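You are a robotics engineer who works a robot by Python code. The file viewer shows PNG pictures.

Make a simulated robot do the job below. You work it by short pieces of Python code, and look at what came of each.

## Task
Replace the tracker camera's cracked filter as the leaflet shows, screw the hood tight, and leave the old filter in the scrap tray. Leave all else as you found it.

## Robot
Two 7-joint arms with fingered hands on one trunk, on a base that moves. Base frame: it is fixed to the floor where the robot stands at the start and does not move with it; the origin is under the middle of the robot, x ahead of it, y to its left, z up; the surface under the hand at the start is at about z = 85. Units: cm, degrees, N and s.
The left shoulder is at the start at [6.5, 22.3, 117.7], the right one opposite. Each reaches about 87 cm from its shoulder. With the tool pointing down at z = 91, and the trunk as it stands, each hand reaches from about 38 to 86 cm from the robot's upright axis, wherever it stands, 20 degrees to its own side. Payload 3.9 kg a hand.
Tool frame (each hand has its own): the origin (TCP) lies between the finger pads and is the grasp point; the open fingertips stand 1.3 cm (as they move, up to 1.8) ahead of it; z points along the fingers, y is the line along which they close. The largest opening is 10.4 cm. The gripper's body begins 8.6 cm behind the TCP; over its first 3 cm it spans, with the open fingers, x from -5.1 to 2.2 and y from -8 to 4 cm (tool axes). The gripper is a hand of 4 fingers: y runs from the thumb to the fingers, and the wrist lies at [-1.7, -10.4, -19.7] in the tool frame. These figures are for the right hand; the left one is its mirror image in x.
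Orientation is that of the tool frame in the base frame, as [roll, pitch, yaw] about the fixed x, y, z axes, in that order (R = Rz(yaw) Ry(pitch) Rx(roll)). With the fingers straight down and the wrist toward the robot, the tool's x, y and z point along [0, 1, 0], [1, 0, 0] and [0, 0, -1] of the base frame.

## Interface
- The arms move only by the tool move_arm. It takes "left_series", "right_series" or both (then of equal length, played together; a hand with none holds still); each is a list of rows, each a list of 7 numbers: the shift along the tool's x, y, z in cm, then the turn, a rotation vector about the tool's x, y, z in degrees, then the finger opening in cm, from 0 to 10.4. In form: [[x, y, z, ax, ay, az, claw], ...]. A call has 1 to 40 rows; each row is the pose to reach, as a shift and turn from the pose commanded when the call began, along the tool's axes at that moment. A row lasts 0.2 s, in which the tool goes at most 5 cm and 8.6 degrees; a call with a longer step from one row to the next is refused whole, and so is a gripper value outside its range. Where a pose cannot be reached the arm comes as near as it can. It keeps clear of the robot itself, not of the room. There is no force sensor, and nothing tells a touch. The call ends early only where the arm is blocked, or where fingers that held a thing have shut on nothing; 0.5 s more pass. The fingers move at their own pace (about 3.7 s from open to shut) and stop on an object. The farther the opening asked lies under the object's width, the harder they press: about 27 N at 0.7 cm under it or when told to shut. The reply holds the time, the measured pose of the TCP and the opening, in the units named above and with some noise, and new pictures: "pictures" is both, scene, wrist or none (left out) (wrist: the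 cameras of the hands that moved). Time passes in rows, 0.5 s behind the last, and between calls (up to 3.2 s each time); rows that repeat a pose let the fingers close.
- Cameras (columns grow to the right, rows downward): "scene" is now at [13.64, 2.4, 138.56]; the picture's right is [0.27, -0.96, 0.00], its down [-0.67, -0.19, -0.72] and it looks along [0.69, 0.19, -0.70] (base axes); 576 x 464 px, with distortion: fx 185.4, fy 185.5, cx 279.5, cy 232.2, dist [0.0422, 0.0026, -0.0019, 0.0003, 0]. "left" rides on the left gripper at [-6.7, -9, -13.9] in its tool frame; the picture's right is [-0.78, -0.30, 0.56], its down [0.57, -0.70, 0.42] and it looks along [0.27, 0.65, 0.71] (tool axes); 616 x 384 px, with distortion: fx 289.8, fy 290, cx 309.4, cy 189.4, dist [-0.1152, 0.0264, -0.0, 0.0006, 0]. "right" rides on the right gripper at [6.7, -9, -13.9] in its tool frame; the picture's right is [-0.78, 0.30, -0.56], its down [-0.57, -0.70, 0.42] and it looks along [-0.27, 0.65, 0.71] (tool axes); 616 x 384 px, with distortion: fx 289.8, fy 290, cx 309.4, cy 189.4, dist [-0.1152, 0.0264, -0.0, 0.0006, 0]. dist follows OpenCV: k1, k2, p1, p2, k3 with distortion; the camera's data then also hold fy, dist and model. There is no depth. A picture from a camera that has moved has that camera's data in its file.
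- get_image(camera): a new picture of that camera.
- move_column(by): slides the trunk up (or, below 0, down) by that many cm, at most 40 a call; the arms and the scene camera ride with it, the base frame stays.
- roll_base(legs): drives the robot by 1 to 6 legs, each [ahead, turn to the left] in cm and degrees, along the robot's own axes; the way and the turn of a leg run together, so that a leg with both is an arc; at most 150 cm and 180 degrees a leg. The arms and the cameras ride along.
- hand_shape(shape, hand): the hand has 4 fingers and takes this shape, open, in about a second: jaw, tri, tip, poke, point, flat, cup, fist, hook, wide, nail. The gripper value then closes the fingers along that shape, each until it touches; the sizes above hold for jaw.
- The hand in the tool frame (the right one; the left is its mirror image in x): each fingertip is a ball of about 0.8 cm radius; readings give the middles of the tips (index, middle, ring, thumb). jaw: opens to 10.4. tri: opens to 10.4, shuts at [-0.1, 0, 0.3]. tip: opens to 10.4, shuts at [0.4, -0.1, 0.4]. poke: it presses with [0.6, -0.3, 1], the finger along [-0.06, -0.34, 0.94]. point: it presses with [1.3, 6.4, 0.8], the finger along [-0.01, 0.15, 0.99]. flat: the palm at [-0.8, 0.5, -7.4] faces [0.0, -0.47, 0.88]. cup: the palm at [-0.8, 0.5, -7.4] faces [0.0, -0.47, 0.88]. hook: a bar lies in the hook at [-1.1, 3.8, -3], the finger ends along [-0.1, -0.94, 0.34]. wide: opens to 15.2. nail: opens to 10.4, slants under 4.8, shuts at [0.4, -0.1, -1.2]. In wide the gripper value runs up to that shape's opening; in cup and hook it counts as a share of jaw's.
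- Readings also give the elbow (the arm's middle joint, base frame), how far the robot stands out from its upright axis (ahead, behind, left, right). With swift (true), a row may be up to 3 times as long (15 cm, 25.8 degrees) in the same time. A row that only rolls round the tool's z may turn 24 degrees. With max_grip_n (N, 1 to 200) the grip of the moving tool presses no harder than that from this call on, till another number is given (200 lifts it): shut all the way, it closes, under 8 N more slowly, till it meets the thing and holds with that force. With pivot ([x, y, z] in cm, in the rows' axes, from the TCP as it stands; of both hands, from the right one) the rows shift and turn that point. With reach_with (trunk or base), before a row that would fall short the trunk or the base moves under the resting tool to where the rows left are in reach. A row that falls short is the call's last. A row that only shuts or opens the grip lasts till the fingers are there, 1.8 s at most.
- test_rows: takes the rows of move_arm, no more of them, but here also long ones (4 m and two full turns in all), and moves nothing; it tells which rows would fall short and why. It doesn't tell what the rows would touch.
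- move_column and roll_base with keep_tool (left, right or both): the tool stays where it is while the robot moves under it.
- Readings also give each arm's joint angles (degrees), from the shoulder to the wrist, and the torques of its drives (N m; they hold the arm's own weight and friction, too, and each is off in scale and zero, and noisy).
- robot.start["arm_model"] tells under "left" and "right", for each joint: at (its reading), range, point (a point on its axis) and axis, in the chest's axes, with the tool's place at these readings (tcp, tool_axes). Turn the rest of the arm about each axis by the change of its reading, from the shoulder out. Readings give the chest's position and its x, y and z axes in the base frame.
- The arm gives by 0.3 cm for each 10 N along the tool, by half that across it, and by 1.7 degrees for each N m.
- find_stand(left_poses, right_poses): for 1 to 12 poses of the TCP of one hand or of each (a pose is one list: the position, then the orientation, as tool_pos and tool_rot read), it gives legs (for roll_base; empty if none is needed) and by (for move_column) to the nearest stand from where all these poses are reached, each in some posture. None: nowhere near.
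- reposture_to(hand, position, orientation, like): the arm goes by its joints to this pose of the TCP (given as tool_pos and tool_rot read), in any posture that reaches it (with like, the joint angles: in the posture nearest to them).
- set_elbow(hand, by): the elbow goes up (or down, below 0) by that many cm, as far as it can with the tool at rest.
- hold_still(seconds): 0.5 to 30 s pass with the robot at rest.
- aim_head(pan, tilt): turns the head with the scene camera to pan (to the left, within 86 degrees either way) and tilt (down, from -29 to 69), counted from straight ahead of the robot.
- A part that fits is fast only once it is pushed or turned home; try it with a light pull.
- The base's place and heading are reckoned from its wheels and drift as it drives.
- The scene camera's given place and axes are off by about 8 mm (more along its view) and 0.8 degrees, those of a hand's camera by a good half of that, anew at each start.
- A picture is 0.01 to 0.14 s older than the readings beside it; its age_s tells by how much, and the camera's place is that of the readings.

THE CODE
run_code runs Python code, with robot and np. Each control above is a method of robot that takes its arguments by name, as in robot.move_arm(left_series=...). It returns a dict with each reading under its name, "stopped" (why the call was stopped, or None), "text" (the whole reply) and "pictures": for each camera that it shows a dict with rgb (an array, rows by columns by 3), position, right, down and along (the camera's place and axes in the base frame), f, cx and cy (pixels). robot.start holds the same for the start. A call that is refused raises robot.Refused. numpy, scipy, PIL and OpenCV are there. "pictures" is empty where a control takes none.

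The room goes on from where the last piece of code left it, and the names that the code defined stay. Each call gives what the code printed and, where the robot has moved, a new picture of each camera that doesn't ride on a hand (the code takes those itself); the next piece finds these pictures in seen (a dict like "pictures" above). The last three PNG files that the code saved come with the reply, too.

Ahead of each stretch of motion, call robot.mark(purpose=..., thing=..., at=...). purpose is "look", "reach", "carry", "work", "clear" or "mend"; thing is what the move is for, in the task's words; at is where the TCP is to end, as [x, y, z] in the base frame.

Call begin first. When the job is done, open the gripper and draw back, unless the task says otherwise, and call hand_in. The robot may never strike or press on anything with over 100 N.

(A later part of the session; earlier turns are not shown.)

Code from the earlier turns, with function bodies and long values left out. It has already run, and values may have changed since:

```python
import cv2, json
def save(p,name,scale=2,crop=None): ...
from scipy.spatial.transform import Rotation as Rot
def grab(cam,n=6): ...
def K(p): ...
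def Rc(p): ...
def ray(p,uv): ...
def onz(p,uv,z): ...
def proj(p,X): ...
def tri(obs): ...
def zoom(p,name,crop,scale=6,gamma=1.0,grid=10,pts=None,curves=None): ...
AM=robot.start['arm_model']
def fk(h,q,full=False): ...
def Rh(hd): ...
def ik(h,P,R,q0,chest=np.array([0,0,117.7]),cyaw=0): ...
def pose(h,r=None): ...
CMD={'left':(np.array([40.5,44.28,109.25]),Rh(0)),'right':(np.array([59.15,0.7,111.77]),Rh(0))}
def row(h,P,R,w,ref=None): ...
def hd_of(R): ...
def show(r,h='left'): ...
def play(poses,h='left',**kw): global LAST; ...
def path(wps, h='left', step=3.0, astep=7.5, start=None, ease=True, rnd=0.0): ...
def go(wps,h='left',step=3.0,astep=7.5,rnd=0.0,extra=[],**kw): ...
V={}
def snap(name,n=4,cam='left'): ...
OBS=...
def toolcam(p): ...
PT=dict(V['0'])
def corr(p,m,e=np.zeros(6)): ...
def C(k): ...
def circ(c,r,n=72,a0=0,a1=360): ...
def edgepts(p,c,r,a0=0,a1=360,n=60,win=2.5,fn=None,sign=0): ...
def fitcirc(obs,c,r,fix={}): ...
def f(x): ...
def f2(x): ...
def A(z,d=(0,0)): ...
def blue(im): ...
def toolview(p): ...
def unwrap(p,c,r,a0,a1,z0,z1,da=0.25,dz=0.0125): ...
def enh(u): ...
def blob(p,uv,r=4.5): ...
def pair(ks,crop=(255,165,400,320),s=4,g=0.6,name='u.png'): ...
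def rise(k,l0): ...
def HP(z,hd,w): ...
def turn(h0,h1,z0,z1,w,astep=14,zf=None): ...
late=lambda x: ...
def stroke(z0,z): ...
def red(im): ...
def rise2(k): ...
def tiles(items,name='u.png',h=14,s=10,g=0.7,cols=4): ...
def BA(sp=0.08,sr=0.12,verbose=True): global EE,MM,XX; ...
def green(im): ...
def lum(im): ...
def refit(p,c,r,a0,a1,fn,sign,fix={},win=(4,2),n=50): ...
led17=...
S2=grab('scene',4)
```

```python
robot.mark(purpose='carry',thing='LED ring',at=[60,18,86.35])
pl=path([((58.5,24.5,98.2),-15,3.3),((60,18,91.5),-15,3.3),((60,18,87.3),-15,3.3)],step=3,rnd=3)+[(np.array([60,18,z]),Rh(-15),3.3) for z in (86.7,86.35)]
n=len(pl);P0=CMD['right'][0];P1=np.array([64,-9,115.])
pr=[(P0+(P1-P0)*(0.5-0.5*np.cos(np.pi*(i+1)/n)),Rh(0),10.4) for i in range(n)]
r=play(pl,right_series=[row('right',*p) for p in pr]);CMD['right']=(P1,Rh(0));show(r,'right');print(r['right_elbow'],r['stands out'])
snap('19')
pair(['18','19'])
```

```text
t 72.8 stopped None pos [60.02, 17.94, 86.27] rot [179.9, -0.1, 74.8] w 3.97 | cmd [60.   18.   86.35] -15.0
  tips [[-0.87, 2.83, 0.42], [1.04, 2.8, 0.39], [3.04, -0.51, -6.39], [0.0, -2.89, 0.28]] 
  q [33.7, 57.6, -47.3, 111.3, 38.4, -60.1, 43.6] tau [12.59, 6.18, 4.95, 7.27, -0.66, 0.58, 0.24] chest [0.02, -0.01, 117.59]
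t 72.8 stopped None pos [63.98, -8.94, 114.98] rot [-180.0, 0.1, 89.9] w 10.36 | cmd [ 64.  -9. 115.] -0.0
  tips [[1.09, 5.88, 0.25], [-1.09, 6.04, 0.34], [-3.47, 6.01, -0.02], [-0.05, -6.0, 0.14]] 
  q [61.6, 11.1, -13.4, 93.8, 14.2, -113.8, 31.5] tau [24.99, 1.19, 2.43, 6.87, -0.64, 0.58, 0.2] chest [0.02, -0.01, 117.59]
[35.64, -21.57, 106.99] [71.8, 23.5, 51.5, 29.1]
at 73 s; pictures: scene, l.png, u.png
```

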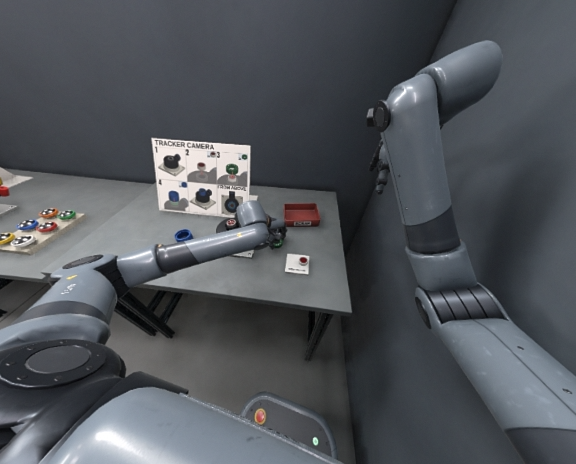

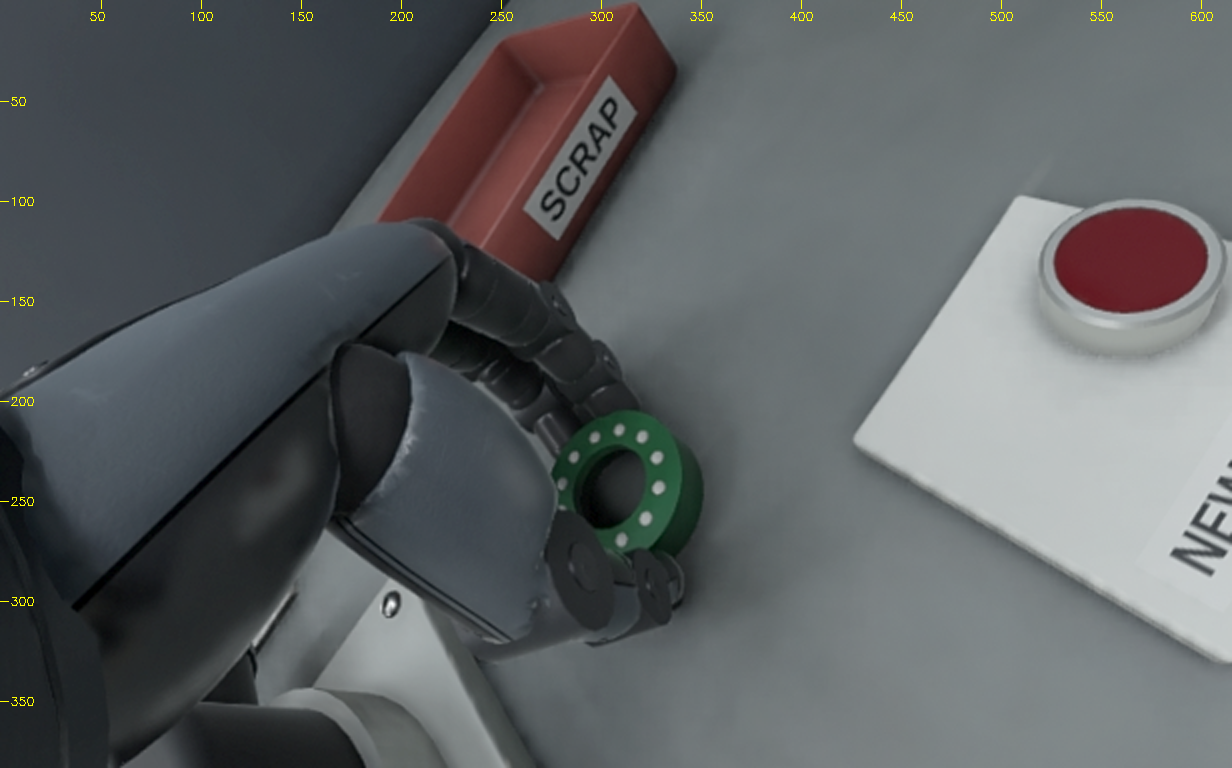

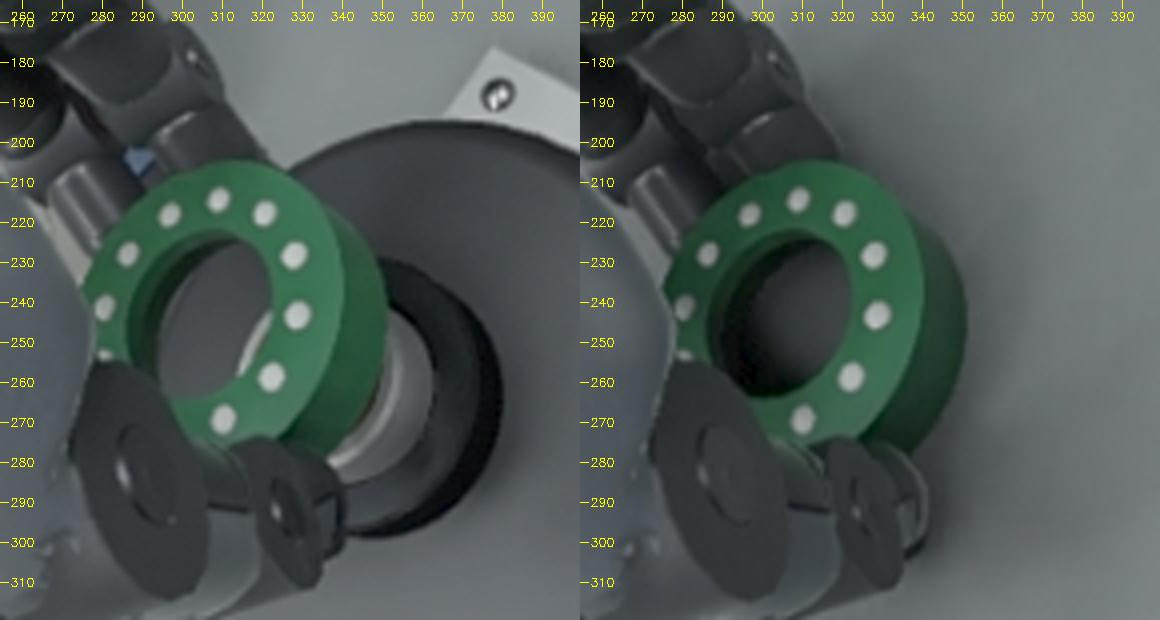

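```python
robot.mark(purpose='clear',thing='LED ring',at=[60,18,92])
play([(np.array([60,18,86.35]),Rh(-15),5.8)])
snap('20')
pair(['19','20'])
robot.mark(purpose='reach',thing='cracked filter',at=list(A(95.65)))
go([((60,18,94),-15,5.8),((58.5,24,99.5),-15,5.8),((56.52,33.75,98.6),-15,4.8)],step=3.5,rnd=3)
snap('21')
zoom(V['21'],'l1.png',(270,190,400,320),8,0.5)
```

```text
t 74.3 stopped None pos [60.0, 17.95, 86.24] rot [-180.0, -0.1, 74.8] w 6.08 | cmd [60.   18.   86.35] -15.0
  tips [[-1.01, 3.79, 0.38], [1.12, 4.07, 0.44], [3.02, -0.75, -5.38], [0.05, -3.81, 0.3]] 
  q [33.6, 57.6, -47.3, 111.4, 38.3, -60.1, 43.6] tau [13.75, 5.81, 5.14, 6.56, -0.71, 0.66, 0.22] chest [0.03, -0.01, 117.58]
t 76.6 stopped None pos [56.6, 33.78, 98.43] rot [-180.0, 0.0, 74.7] w 4.8 | cmd [56.52 33.75 98.6 ] -15.0
  tips [[-0.98, 3.12, 0.44], [1.05, 3.21, 0.43], [3.02, -0.75, -5.38], [0.04, -3.27, 0.31]] 
  q [21.0, 88.1, -21.9, 118.9, 73.4, -54.5, 25.4] tau [11.51, 9.07, 6.05, 2.14, -0.79, 0.77, 0.28] chest [0.05, 0.01, 117.54]
at 77 s; pictures: scene, u.png, l.png, l1.png
```

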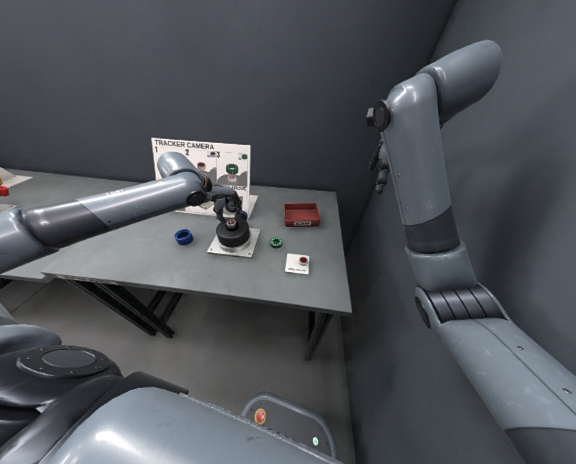

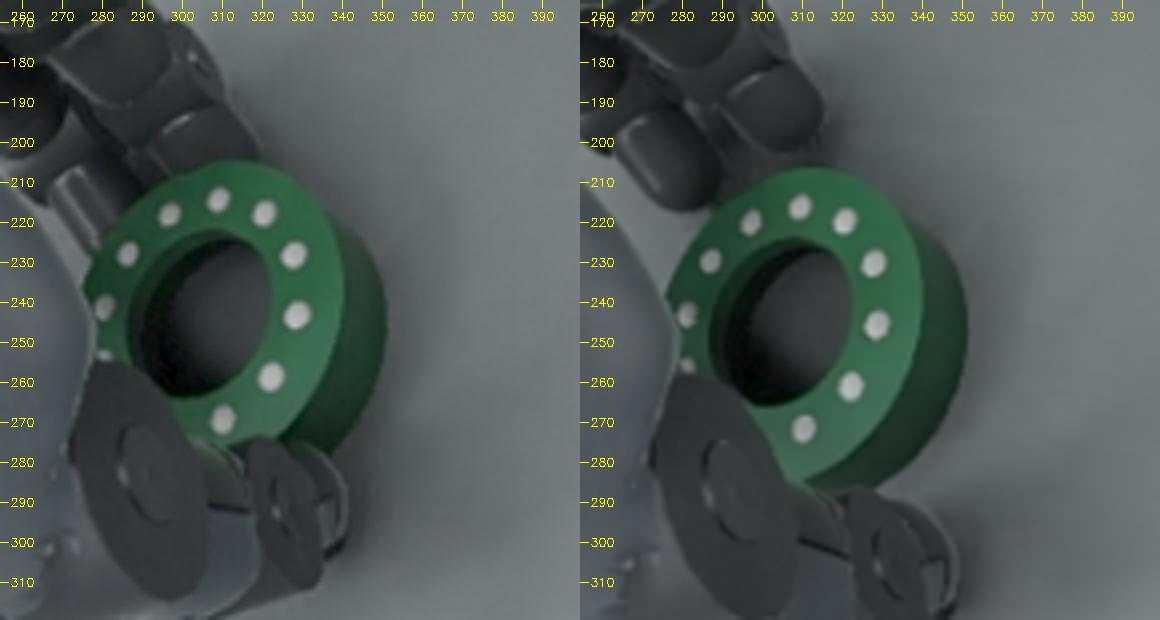

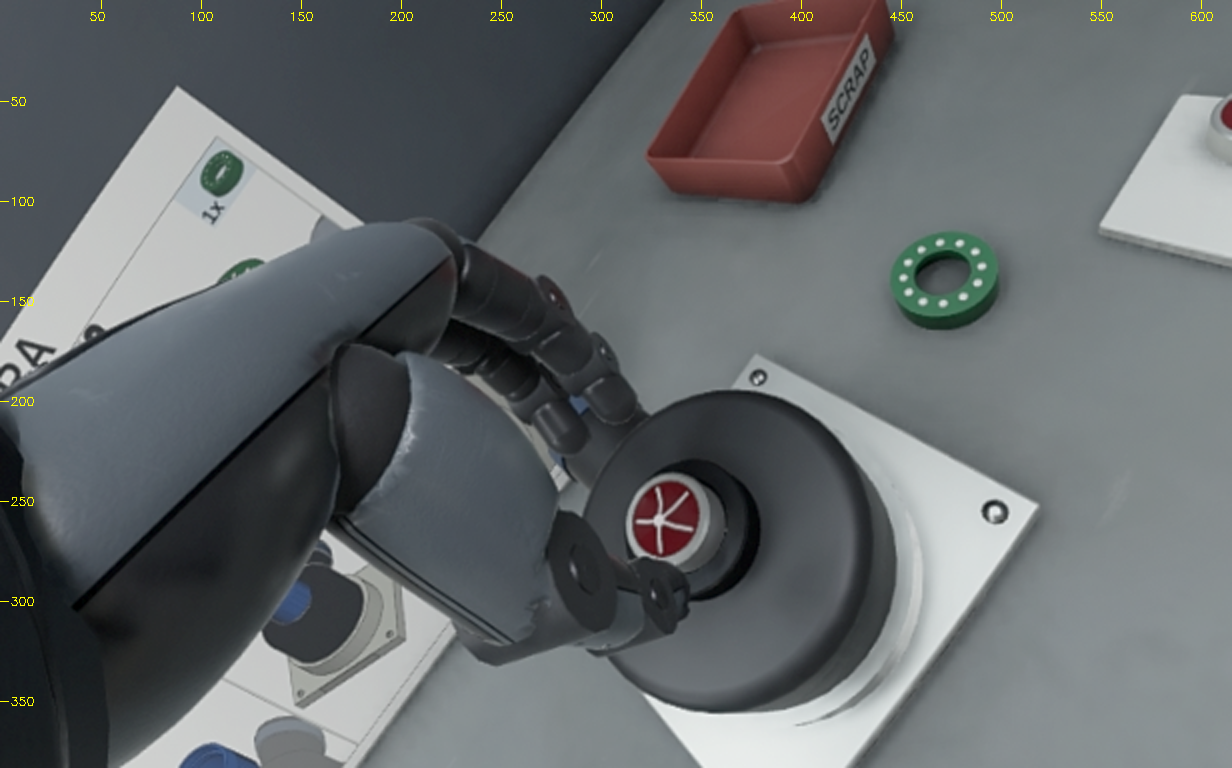

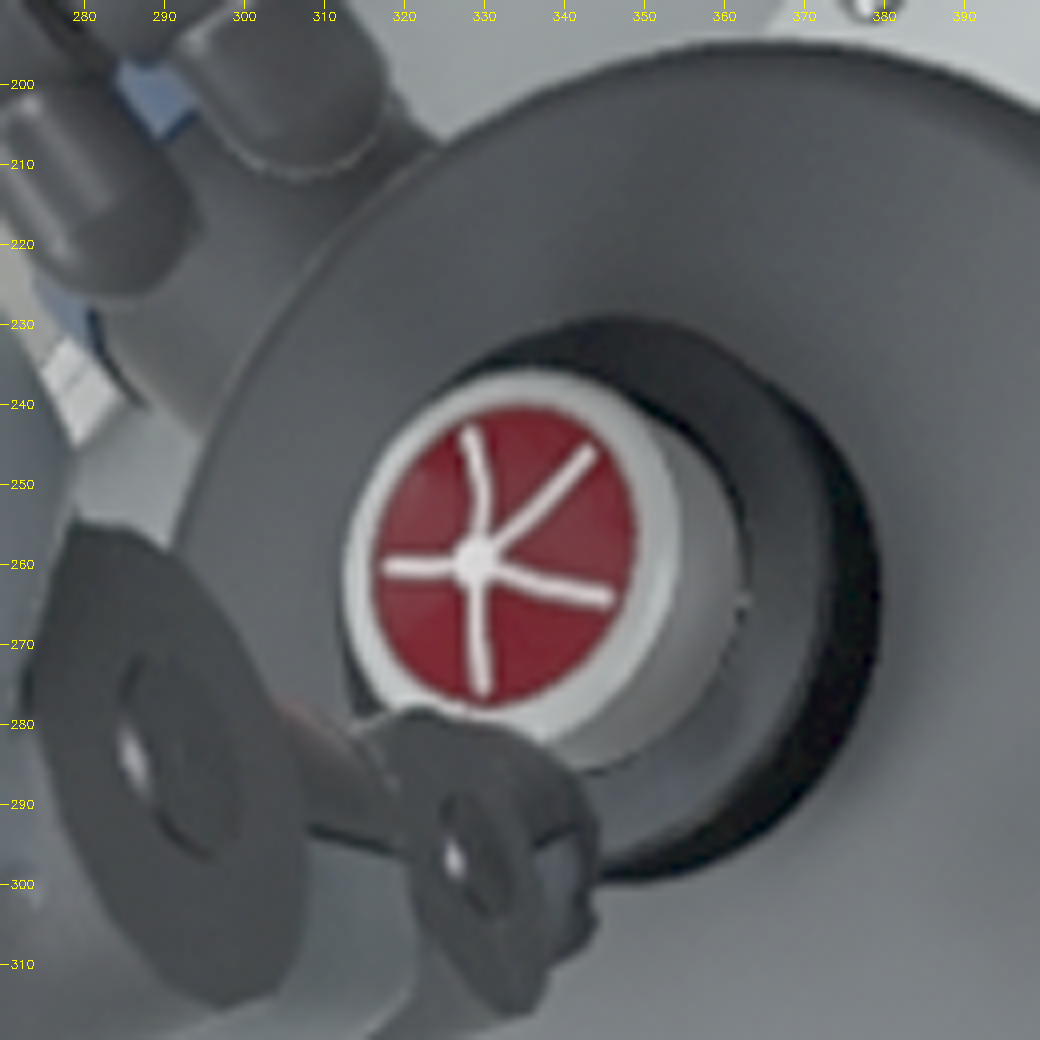

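```python
def track(k0,k1,names,h=7):
    # follow features from view k0 to k1 by plane-warped template matching
    for n in names:
        if k0 not in OBS[n]: continue
        p0,p1=C(k0),C(k1);X=onz(p0,OBS[n][k0],XX[n][2]);u=proj(p1,X)[0]
        if not(14<u[0]<602 and 14<u[1]<370): continue
        s=0.25;g=np.arange(-h,h+.01,s);G=np.stack(np.meshgrid(g,g),-1).reshape(-1,2)
        J=np.array([proj(p0,onz(p1,u+d,X[2]))[0]-proj(p0,X)[0] for d in np.eye(2)])
        m=(np.array(OBS[n][k0])+G@J).reshape(len(g),len(g),2).astype(np.float32)
        T=cv2.remap(p0['rgb'].mean(2).astype(np.float32),m[...,0],m[...,1],cv2.INTER_CUBIC)
        g2=np.arange(-h-5,h+5.01,s);m=(u+np.stack(np.meshgrid(g2,g2),-1)).astype(np.float32)
        I=cv2.remap(p1['rgb'].mean(2).astype(np.float32),m[...,0],m[...,1],cv2.INTER_CUBIC)
        c=cv2.matchTemplate(I,T,cv2.TM_CCOEFF_NORMED);_,mx,_,l=cv2.minMaxLoc(c);d=np.array(l)*s-5
        print(' ',k1,n,u+d,d,round(mx,3))
        if mx>0.9: OBS[n][k1]=tuple(u+d)
for k in ['17','18','21']: track('16',k,['cNR','sNR','cFR','cardFL','cardFR']+(['sFR'] if k!='17' else []))
OBS['cardFL']['19']=(425.3,218.5);OBS['cardFR']['19']=(508,97);OBS['sFR']['19']=(195.3,302)
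BA()
p=C('21')
g,er,e=refit(p,A(95.42),1.2,0,360,red,-1,fix={2:XX['crack'][2]});print('glass',g,er)
t,er,e=refit(p,g[:3],1.55,-60,120,lum,-1,fix={0:g[0],1:g[1],2:g[2]-0.05});print('rim',t,er)
b,er=fitcirc([(p,[(362.5,260),(358.5,276),(350,284),(359.5,249)])],A(94.4),1.55,fix={0:g[0],1:g[1],3:t[3]});print('foot',b,er)
bt,er=fitcirc([(p,[(373.5,261),(368,282),(358,293),(369,243),(347,229),(332,233.5),(311.5,266)])],A(94.4),2.43,fix={3:2.43});print('boss top',bt,er)
b2,er=fitcirc([(p,[(379.7,265),(373.5,286),(360,297.5),(348,300),(376,249)]),(C('16'),[(387,267),(381.5,286),(370,296.3),(358,300),(383,250)]),(C('13'),[(386,271),(380,290),(367,301.5),(381,252)])],A(93.5),2.45);print('boss foot',b2,er)
zoom(V['21'],'l1.png',(270,190,400,320),8,0.5,curves=[proj(p,circ(y[:3],y[3])) for y in (g,t,b,bt)])
# new filter
obs=[]
for k in ['1','2','3','19']:
    x,er,e=refit(C(k),XX['newf'],1.2,0,360,red,-1,fix={2:XX['newf'][2]},win=(8 if k=='19' else 3,2));obs.append((C(k),e));print(k,x,er)
nf,er=fitcirc(obs,XX['newf'],1.2);print('new filter glass',nf,er)
print('foot',fitcirc([(C('19'),[(565,177),(540,171),(593,169)])],nf[:3]-[0,0,1.5],1.55,fix={0:nf[0],1:nf[1],3:t[3]}))
print('tray',tri([(C('16'),(372,10)),(C('1'),(273,93)),(C('19'),(249,22))]),tri([(C('19'),(318,1)),(C('1'),(317,71.5))]),'floor',tri([(C('16'),(379,29)),(C('1'),(283,104)),(C('19'),(270,42))]))
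```

```text
17 cNR [519.02 238.6 ] [ 0.5 -0.5] 0.997
  17 sNR [495.04 242.7 ] [ 0.75 -0.5 ] 0.979
  17 cFR [366.27 161.29] [-0.25 -0.25] 0.994
  17 cardFL [550.19  88.91] [ 0.   -0.75] 0.991
  17 cardFR [595.26  18.  ] [-0.25 -1.25] 0.996
  18 cNR [518.64 251.4 ] [ 1.75 -0.25] 0.997
  18 sNR [496.55 254.86] [ 1.25 -0.25] 0.98
  18 cFR [377.72 176.09] [ 0.5 -0.5] 0.992
  18 cardFL [548.09 112.68] [ 1.5  -1.25] 0.996
  18 cardFR [589.1   47.26] [ 1.75 -1.75] 0.997
  18 sFR [379.07 188.18] [ 0.5 -0.5] 0.928
  21 cNR [519.28 251.87] [-0.25 -0.25] 0.998
  21 sNR [497.27 255.37] [-0.25 -0.25] 0.985
  21 cFR [377.37 176.13] [-0.25  0.25] 0.994
  21 cardFL [548.85 111.96] [-0.75 -0.25] 0.99
  21 cardFR [589.74  46.44] [-1.5   0.25] 0.998
  21 sFR [378.72 188.11] [-0.25  0.  ] 0.914
cost 68.1302182669039 dof 137 m [-0.01  0.15  0.52 -0.14  0.24  0.24] sd [0.06 0.06 0.08 0.14 0.11 0.14]
  sNL [49.25 40.08 86.35] [0.05 0.05 0.1 ]
  sNR [51.3  25.64 86.34] [0.05 0.05 0.1 ]
  cNL [48.   41.08 86.17] [0.05 0.05 0.1 ]
  cNR [50.35 24.39 86.17] [0.05 0.05 0.1 ]
  crack [56.61 33.95 95.4 ] [0.04 0.04 0.09]
  cardFL [56.01 12.36 85.68] [0.08 0.07 0.12]
  cardFR [57.12  4.52 85.7 ] [0.11 0.11 0.13]
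  cardNL [48.14 11.41 85.68] [0.09 0.11 0.12]
  cardNR [49.24  3.37 85.69] [0.11 0.13 0.13]
  newf [53.53  6.04 87.19] [0.11 0.2  0.18]
  cFR [65.07 26.49 86.18] [0.06 0.05 0.1 ]
  cFL [62.72 43.18 86.18] [0.06 0.05 0.1 ]
  sFR [63.77 27.4  86.33] [0.05 0.05 0.1 ]
  tabNR [ 40.82 -10.77  84.95] [0.22 0.75 0.38]
  scuff [48.78 21.99 84.95] [0.12 0.28 0.38]
 view 0 [-0.02 -0.02  0.02  0.01  0.01 -0.07]
 view 1 [ 0.04  0.05  0.03 -0.04  0.03 -0.05]
 view 12 [ 0.    0.05 -0.01 -0.03  0.   -0.  ]
 view 13 [ 0.02 -0.    0.01  0.05  0.05  0.05]
 view 14 [-0.03  0.08  0.05 -0.05 -0.04  0.03]
 view 16 [ 0.03 -0.1   0.04  0.08 -0.03  0.03]
 view 17 [-0.    0.02  0.03 -0.01 -0.    0.1 ]
 view 18 [ 0.    0.01  0.1  -0.06 -0.1   0.03]
 view 19 [-0.02 -0.04 -0.09  0.06  0.02  0.01]
 view 2 [-0.05 -0.01 -0.07 -0.03 -0.04 -0.09]
 view 21 [-0.02  0.01 -0.05  0.06  0.05  0.06]
 view 3 [ 0.03  0.03  0.02 -0.09  0.01 -0.1 ]
 view 4 [-0.06 -0.02 -0.07  0.01  0.01  0.  ]
glass [56.56 33.78 95.4   1.27] 0.007
rim [56.56 33.78 95.35  1.57] 0.012
foot [56.56 33.78 93.95  1.57] 0.001
boss top [56.42 33.76 94.38  2.43] 0.006
boss foot [56.55 33.76 93.05  2.41] 0.015
1 [53.53  6.07 87.19  1.23] 0.017
2 [53.51  6.07 87.19  1.21] 0.018
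3 [53.54  6.1  87.19  1.2 ] 0.017
19 [53.49  6.05 87.19  1.3 ] 0.006
new filter glass [53.53  6.05 87.17  1.23] 0.033
foot (array([53.53,  6.05, 85.88,  1.57]), 0.007)
tray (array([85.09,  7.06, 89.13]), [0.23, 0.14, 0.13]) (array([75.02,  3.25, 88.9 ]), [0.03, 0.03]) floor (array([85.93,  6.74, 85.18]), [0.04, 0.16, 0.12])
at 77 s; pictures: l1.png
```

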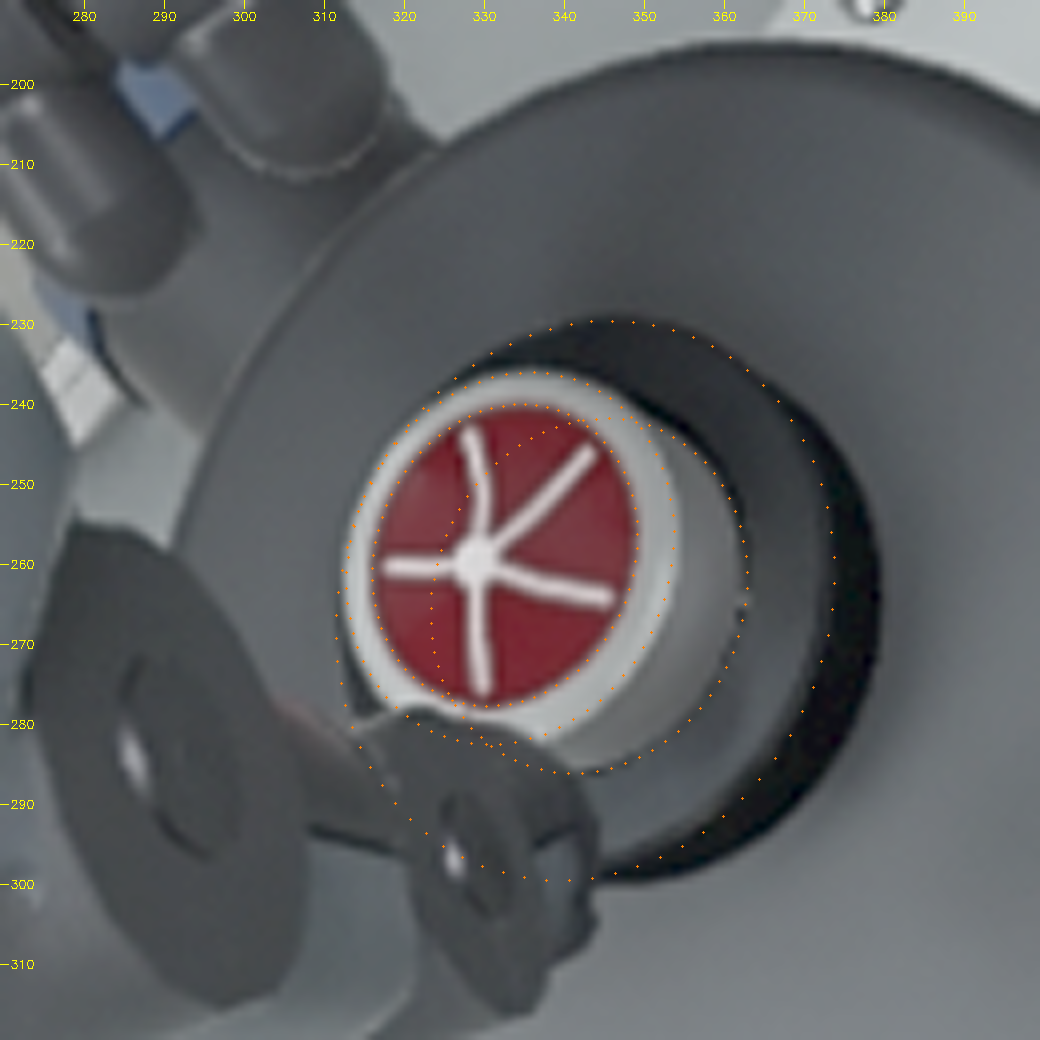

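```python
def truepose(k):
    c=C(k);t=corr(PT,MM);R=Rc(c)@Rc(t).T;P=c['position']-R@t['position'];return P,R
for k in EE:
    P,R=truepose(k);print(k,P-V[k]['cmd'][0],np.degrees(Rot.from_matrix(R@V[k]['cmd'][1].T).as_rotvec()))
robot.mark(purpose='reach',thing='cracked filter',at=[56.52,33.72,95.5])
go([((56.52,33.72,95.5),-15,4.4)],step=1.2,extra=[1.5,1.5],max_grip_n=8)
snap('22')
zoom(V['22'],'l1.png',(250,180,390,320),8,0.5)
```

```text
0 [ 0.02  0.01 -0.14] [-0.03  0.01 -0.07]
1 [-0.09  0.04  0.  ] [ 0.04  0.27 -0.31]
12 [-0.12  0.05 -0.06] [-0.16  0.1   0.09]
13 [-0.01  0.02 -0.1 ] [-0.03  0.08  0.01]
14 [ 0.01  0.01 -0.1 ] [-0.14 -0.   -0.08]
16 [-0.06  0.03 -0.01] [ 0.27  0.02 -0.37]
17 [-0.06  0.05 -0.12] [ 0.24  0.04 -0.17]
18 [ 0.01  0.02 -0.02] [ 0.25  0.09 -0.2 ]
19 [-0.09 -0.12 -0.  ] [ 0.13 -0.13 -0.16]
2 [-0.2   0.02 -0.11] [ 0.08 -0.02  0.04]
21 [ 0.06 -0.08 -0.13] [ 0.24  0.03 -0.23]
3 [-0.21  0.03 -0.18] [0.18 0.21 0.09]
4 [ 0.16 -0.22 -0.07] [-0.34 -0.39  0.09]
t 79.2 stopped None pos [56.57, 33.79, 95.38] rot [-179.9, -0.2, 75.0] w 3.11 | cmd [56.52 33.72 95.5 ] -15.0
  tips [[-0.9, 2.24, 0.39], [1.09, 2.53, 0.44], [3.0, -0.67, -6.11], [0.04, -2.13, 0.2]] 
  q [19.1, 86.0, -24.1, 118.4, 69.0, -52.1, 26.2] tau [11.01, 9.01, 5.81, 3.35, -0.59, 0.64, 0.24] chest [0.07, -0.0, 117.54]
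at 79 s; pictures: scene, l.png, l1.png
```

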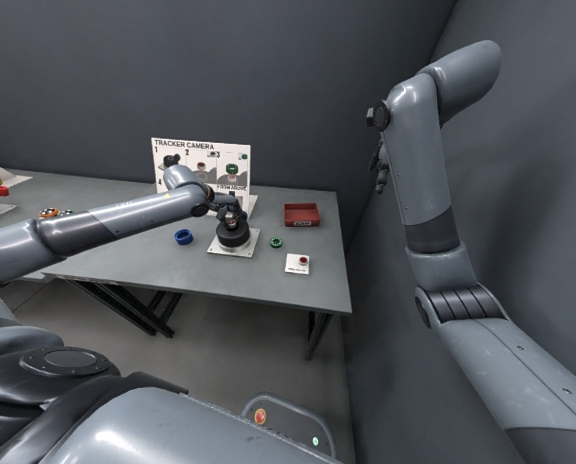

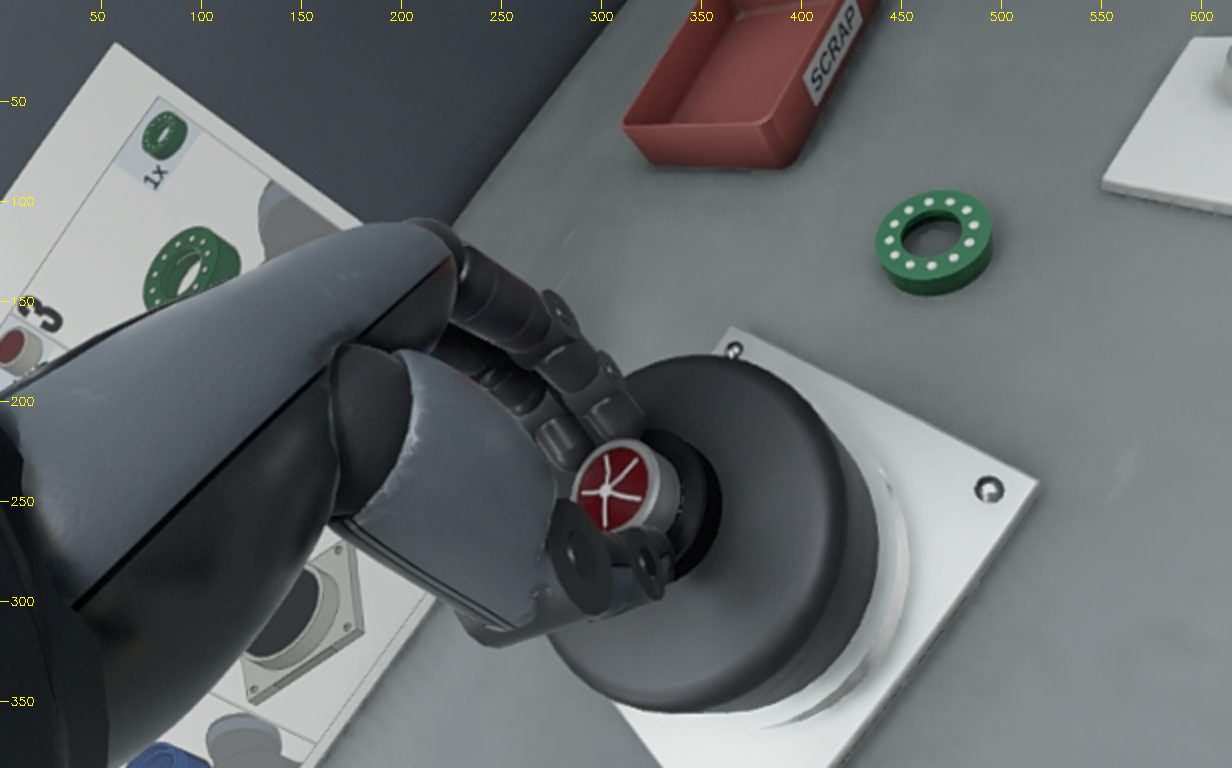

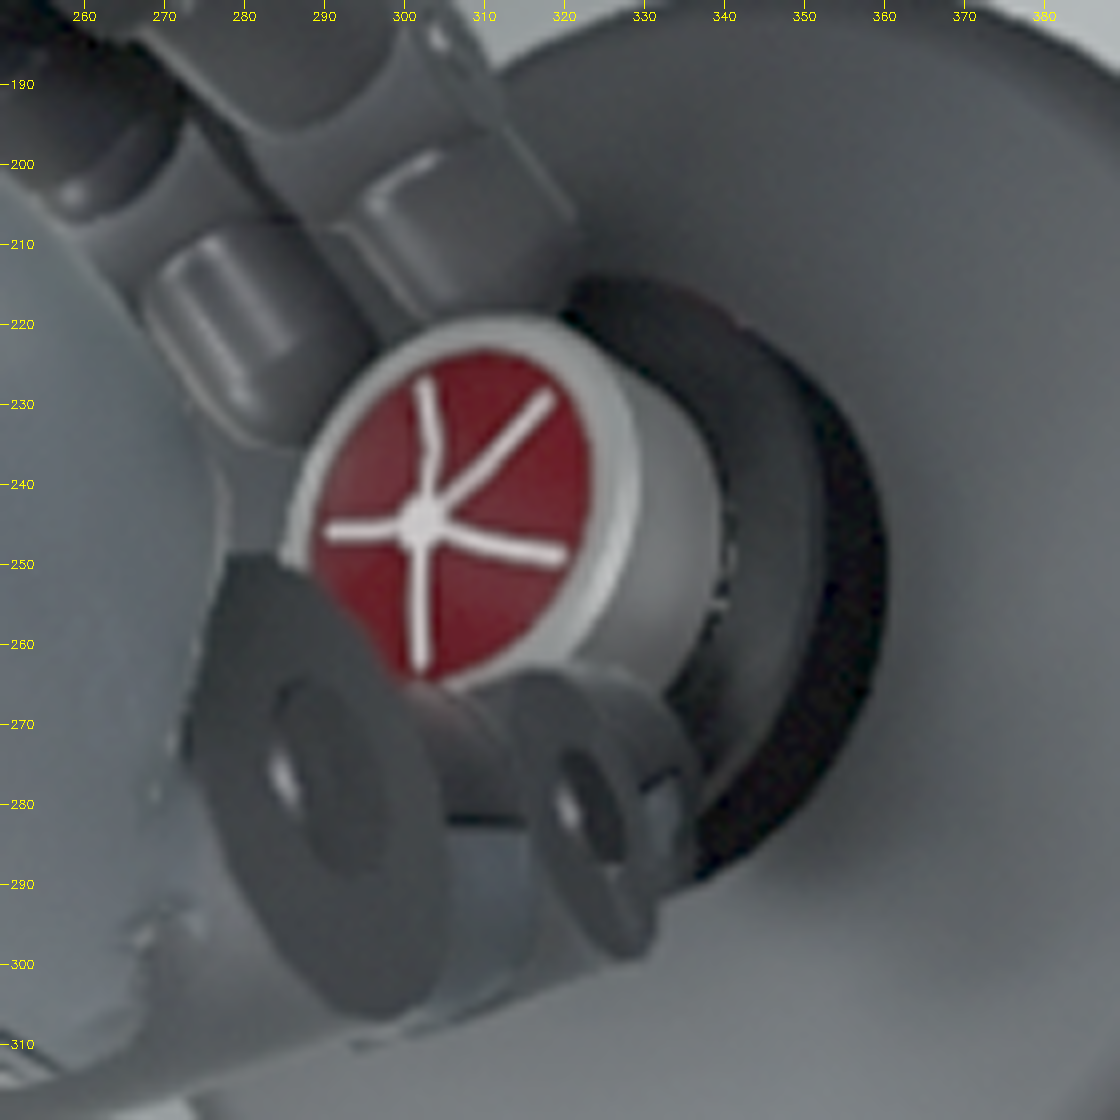

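```python
robot.mark(purpose='carry',thing='cracked filter',at=[78.3,11.6,87])
play([(np.array([56.52,33.72,z]),Rh(-15),1.5) for z in (95.75,96.3,97.1,98.0,98.8)])
snap('23')
zoom(V['23'],'l1.png',(250,180,390,320),8,0.5)
```

```text
t 80.6 stopped None pos [56.51, 33.74, 98.71] rot [-179.9, -0.2, 75.0] w 2.52 | cmd [56.52 33.72 98.8 ] -15.0
  tips [[-0.88, 2.15, 0.32], [1.13, 2.15, 0.44], [3.05, -0.49, -6.4], [-0.02, -2.09, 0.27]] 
  q [20.6, 88.6, -21.1, 119.3, 73.8, -54.7, 25.5] tau [10.92, 9.41, 6.34, 2.49, -0.74, 0.77, 0.26] chest [0.05, -0.0, 117.54]
at 81 s; pictures: scene, l.png, l1.png
```

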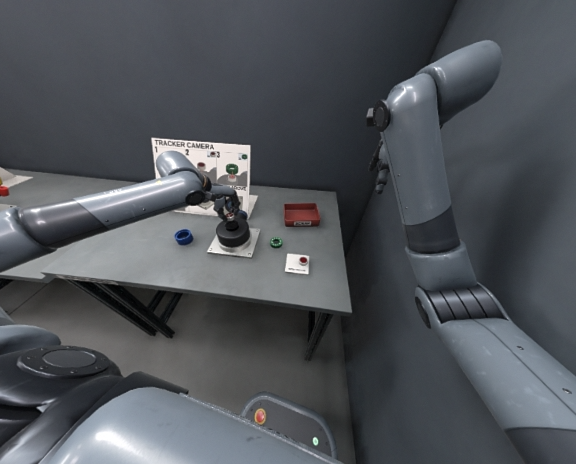

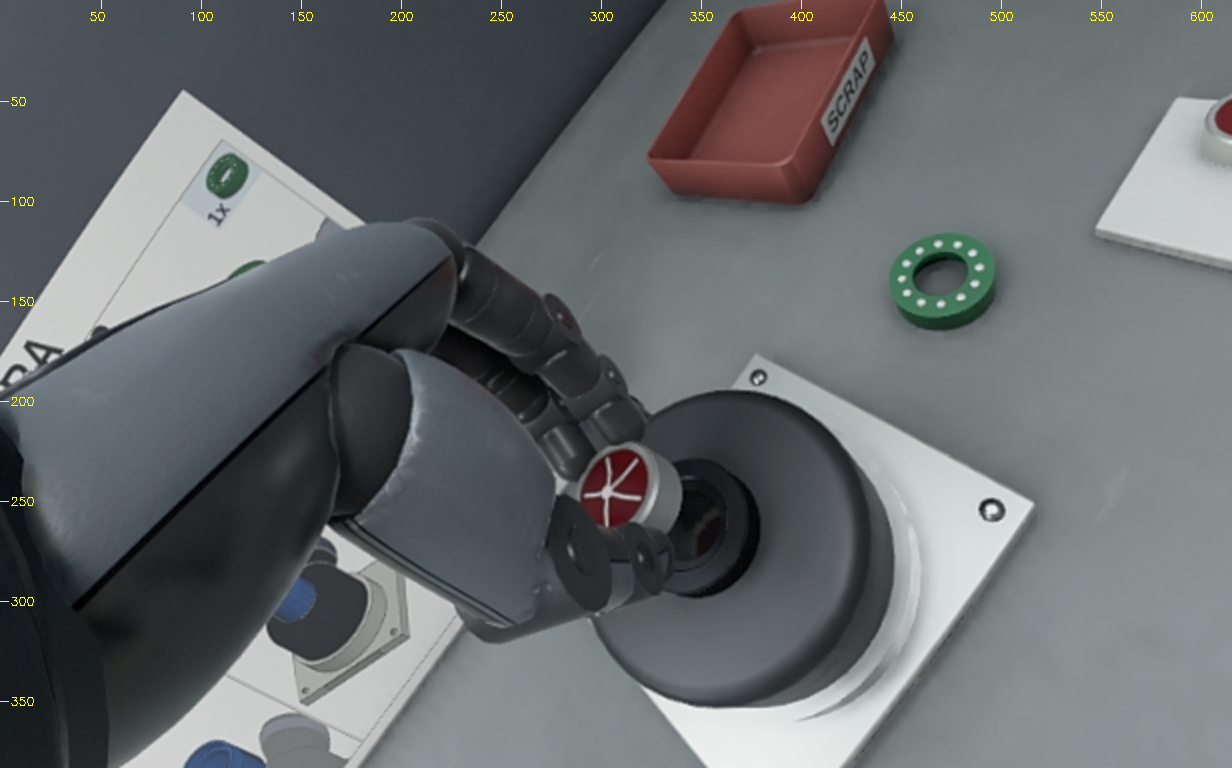

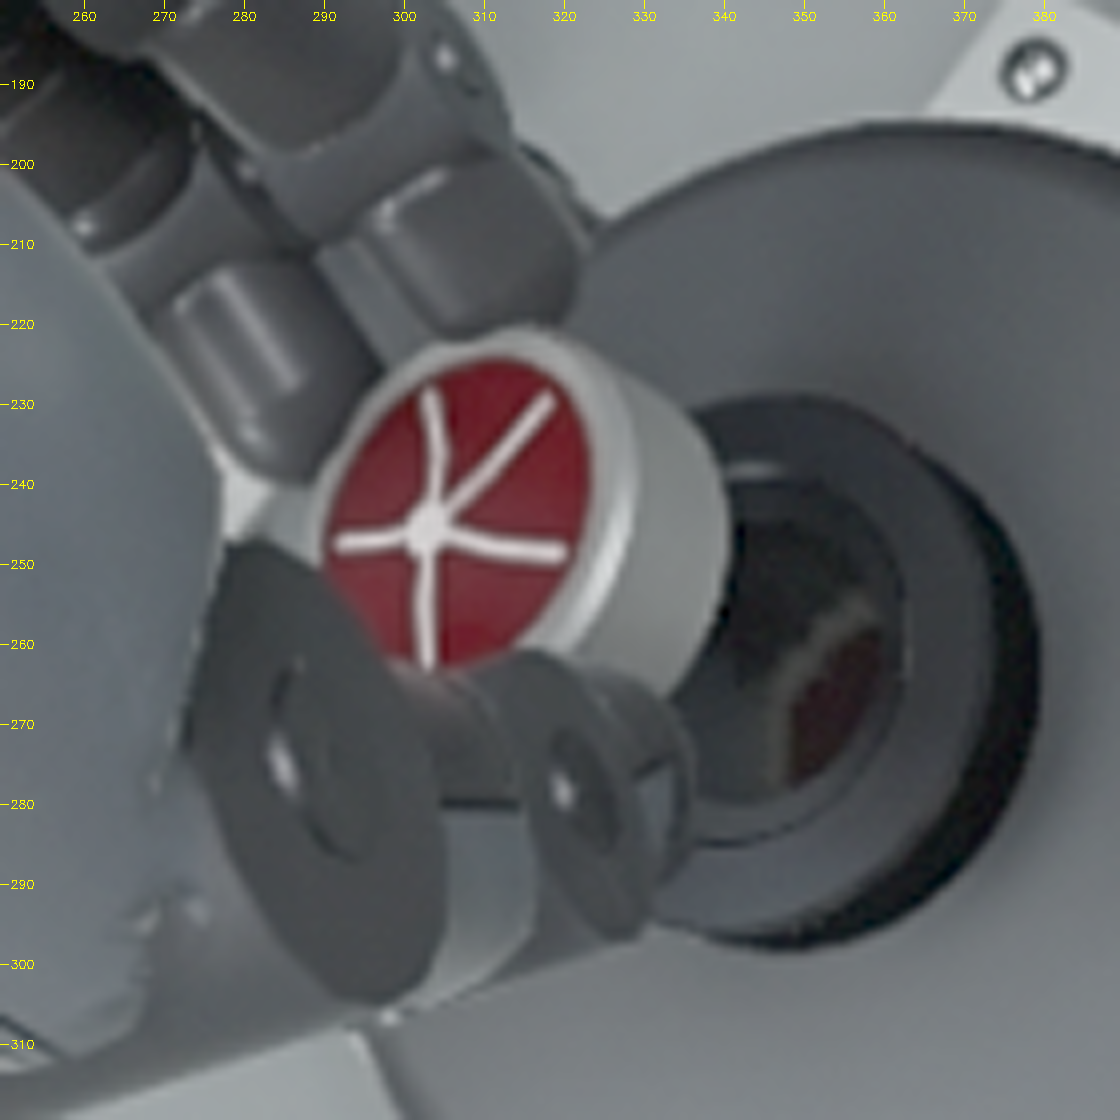

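```python
TR=np.array([77.6,12.1])
robot.mark(purpose='carry',thing='cracked filter',at=[*TR,87.05])
ps=path([((71,17,98),-27,1.5),((*TR,94),-30,1.5),((*TR,88.2),-30,1.5)],step=3.2,rnd=3)+[(np.array([*TR,z]),Rh(-30),1.5) for z in (87.5,87.05)]
t=robot.test_rows(left_series=[row('left',*p) for p in ps])['text'];print(t)
if t.startswith('every'):
    play(ps);snap('24');pair(['23','24'])
```

```text
every row is in reach
left fingertips at the last pose, as now bent (base frame): [[79.0, 10.3, 86.5], [80.0, 12.0, 86.5], [78.7, 15.0, 93.3], [75.8, 13.2, 86.6]]
t 84.1 stopped None pos [77.76, 12.17, 86.94] rot [-179.9, -0.2, 59.9] w 2.48 | cmd [77.6  12.1  87.05] -30.0
  tips [[-0.88, 2.15, 0.32], [1.13, 2.15, 0.44], [3.05, -0.49, -6.4], [-0.02, -2.09, 0.27]] 
  q [64.0, 27.7, -51.9, 51.2, 64.4, -50.9, 0.0] tau [20.38, 4.95, 3.13, 6.14, -0.41, 0.67, 0.15] chest [-0.03, -0.05, 117.76]
at 84 s; pictures: scene, l.png, u.png
```

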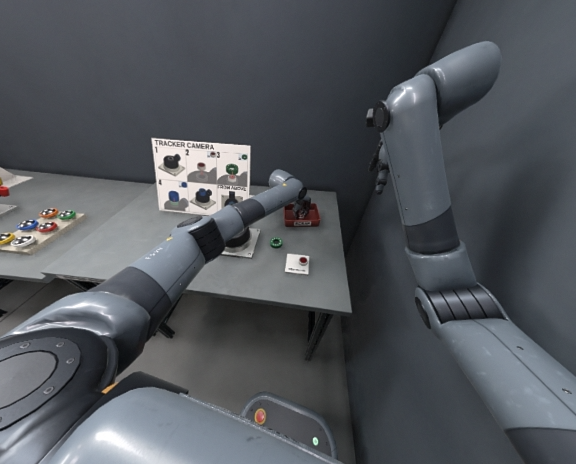

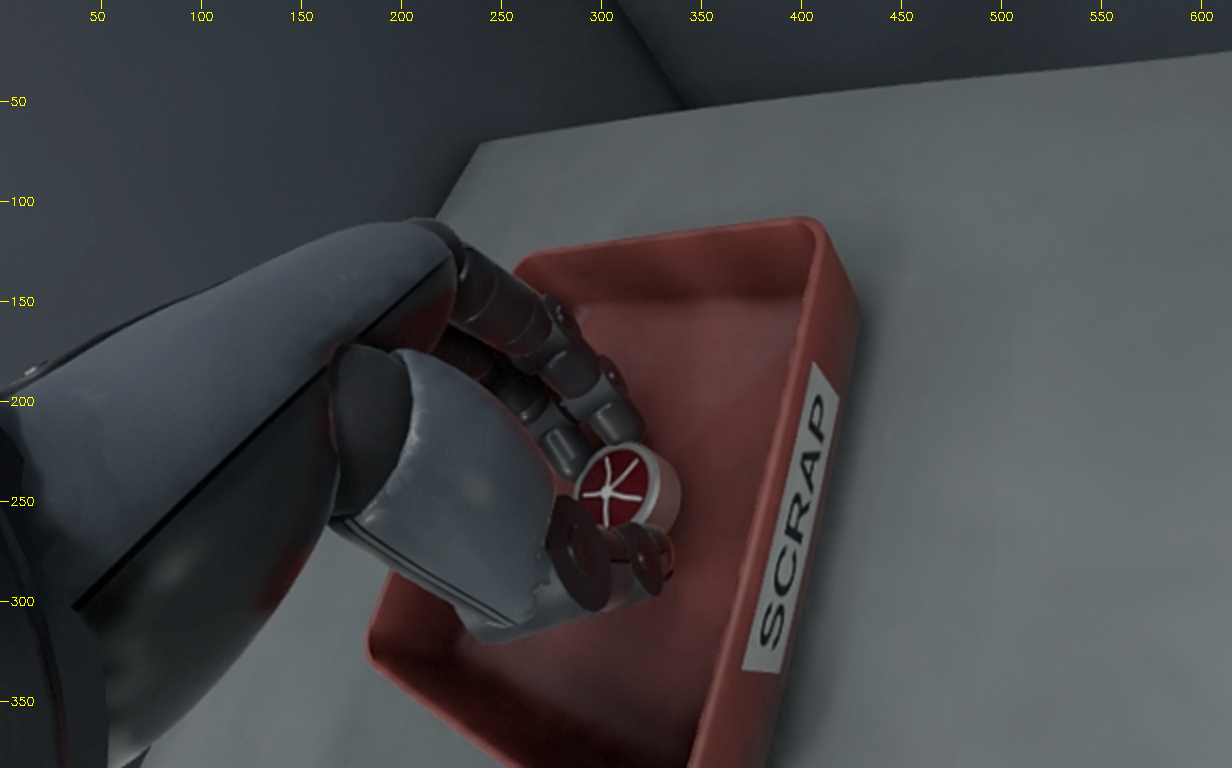

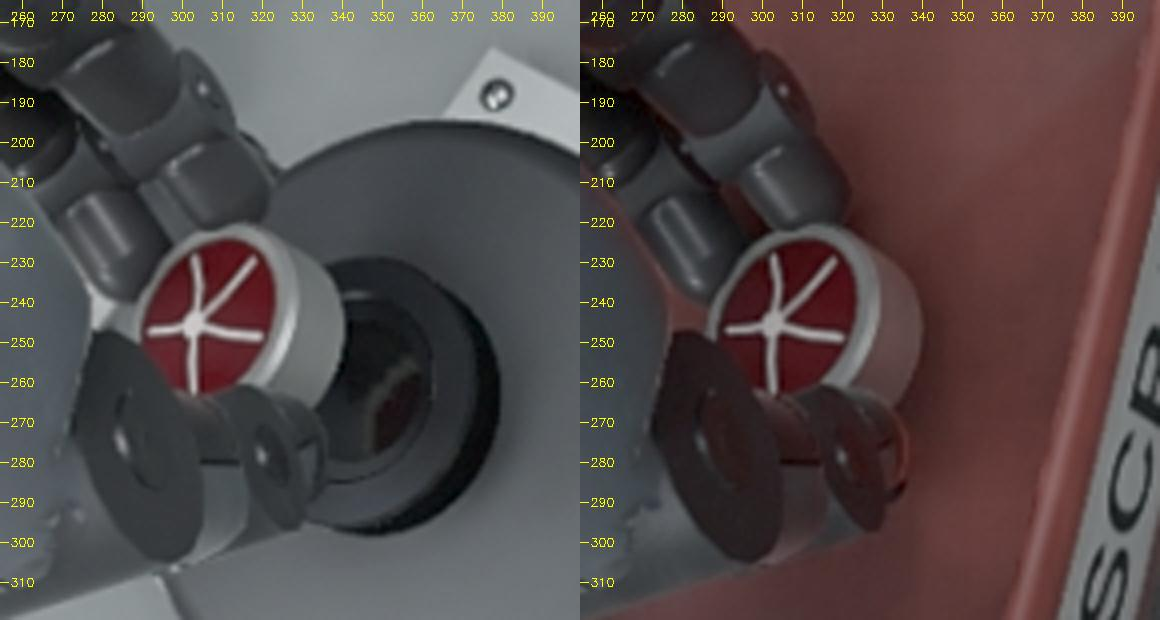

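```python
robot.mark(purpose='clear',thing='cracked filter',at=[*TR,93])
play([(np.array([*TR,87.05]),Rh(-30),4.3)])
snap('25');pair(['24','25'])
robot.mark(purpose='reach',thing='new filter',at=[53.53,6.05,87.2])
ps=path([((*TR,93.5),-30,4.3),((66,9.5,94.5),-24,4.5),((53.53,6.02,90.2),-15,4.6)],step=3.5,rnd=2.5)
t=robot.test_rows(left_series=[row('left',*p) for p in ps])['text'];print(t)
if t.startswith('every'):
    play(ps);snap('26');zoom(V['26'],'l1.png',(270,190,400,320),8,0.7)
```

```text
t 85.7 stopped None pos [77.63, 12.12, 86.82] rot [-179.8, -0.1, 59.9] w 4.15 | cmd [77.6  12.1  87.05] -30.0
  tips [[-0.9, 2.85, 0.42], [1.07, 2.9, 0.41], [3.0, -0.64, -5.34], [0.03, -3.01, 0.29]] 
  q [64.1, 27.5, -51.9, 50.8, 64.5, -50.9, -0.2] tau [21.58, 5.63, 3.74, 7.01, -0.6, 0.85, 0.24] chest [-0.01, -0.05, 117.75]
every row is in reach
left fingertips at the last pose, as now bent (base frame): [[56.1, 4.4, 89.7], [56.6, 6.4, 89.7], [53.6, 9.1, 95.5], [50.6, 6.8, 89.8]]
t 88.4 stopped None pos [53.52, 6.13, 90.16] rot [-180.0, 0.1, 75.2] w 4.46 | cmd [53.53  6.02 90.2 ] -15.0
  tips [[-0.97, 2.99, 0.45], [1.13, 3.14, 0.37], [3.0, -0.64, -5.34], [0.03, -3.19, 0.25]] 
  q [39.3, 48.2, -54.5, 123.3, 28.9, -77.2, 59.1] tau [13.79, 4.2, 5.22, 7.68, -0.92, 0.71, 0.17] chest [-0.01, -0.05, 117.75]
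at 88 s; pictures: scene, u.png, l.png, l1.png
```

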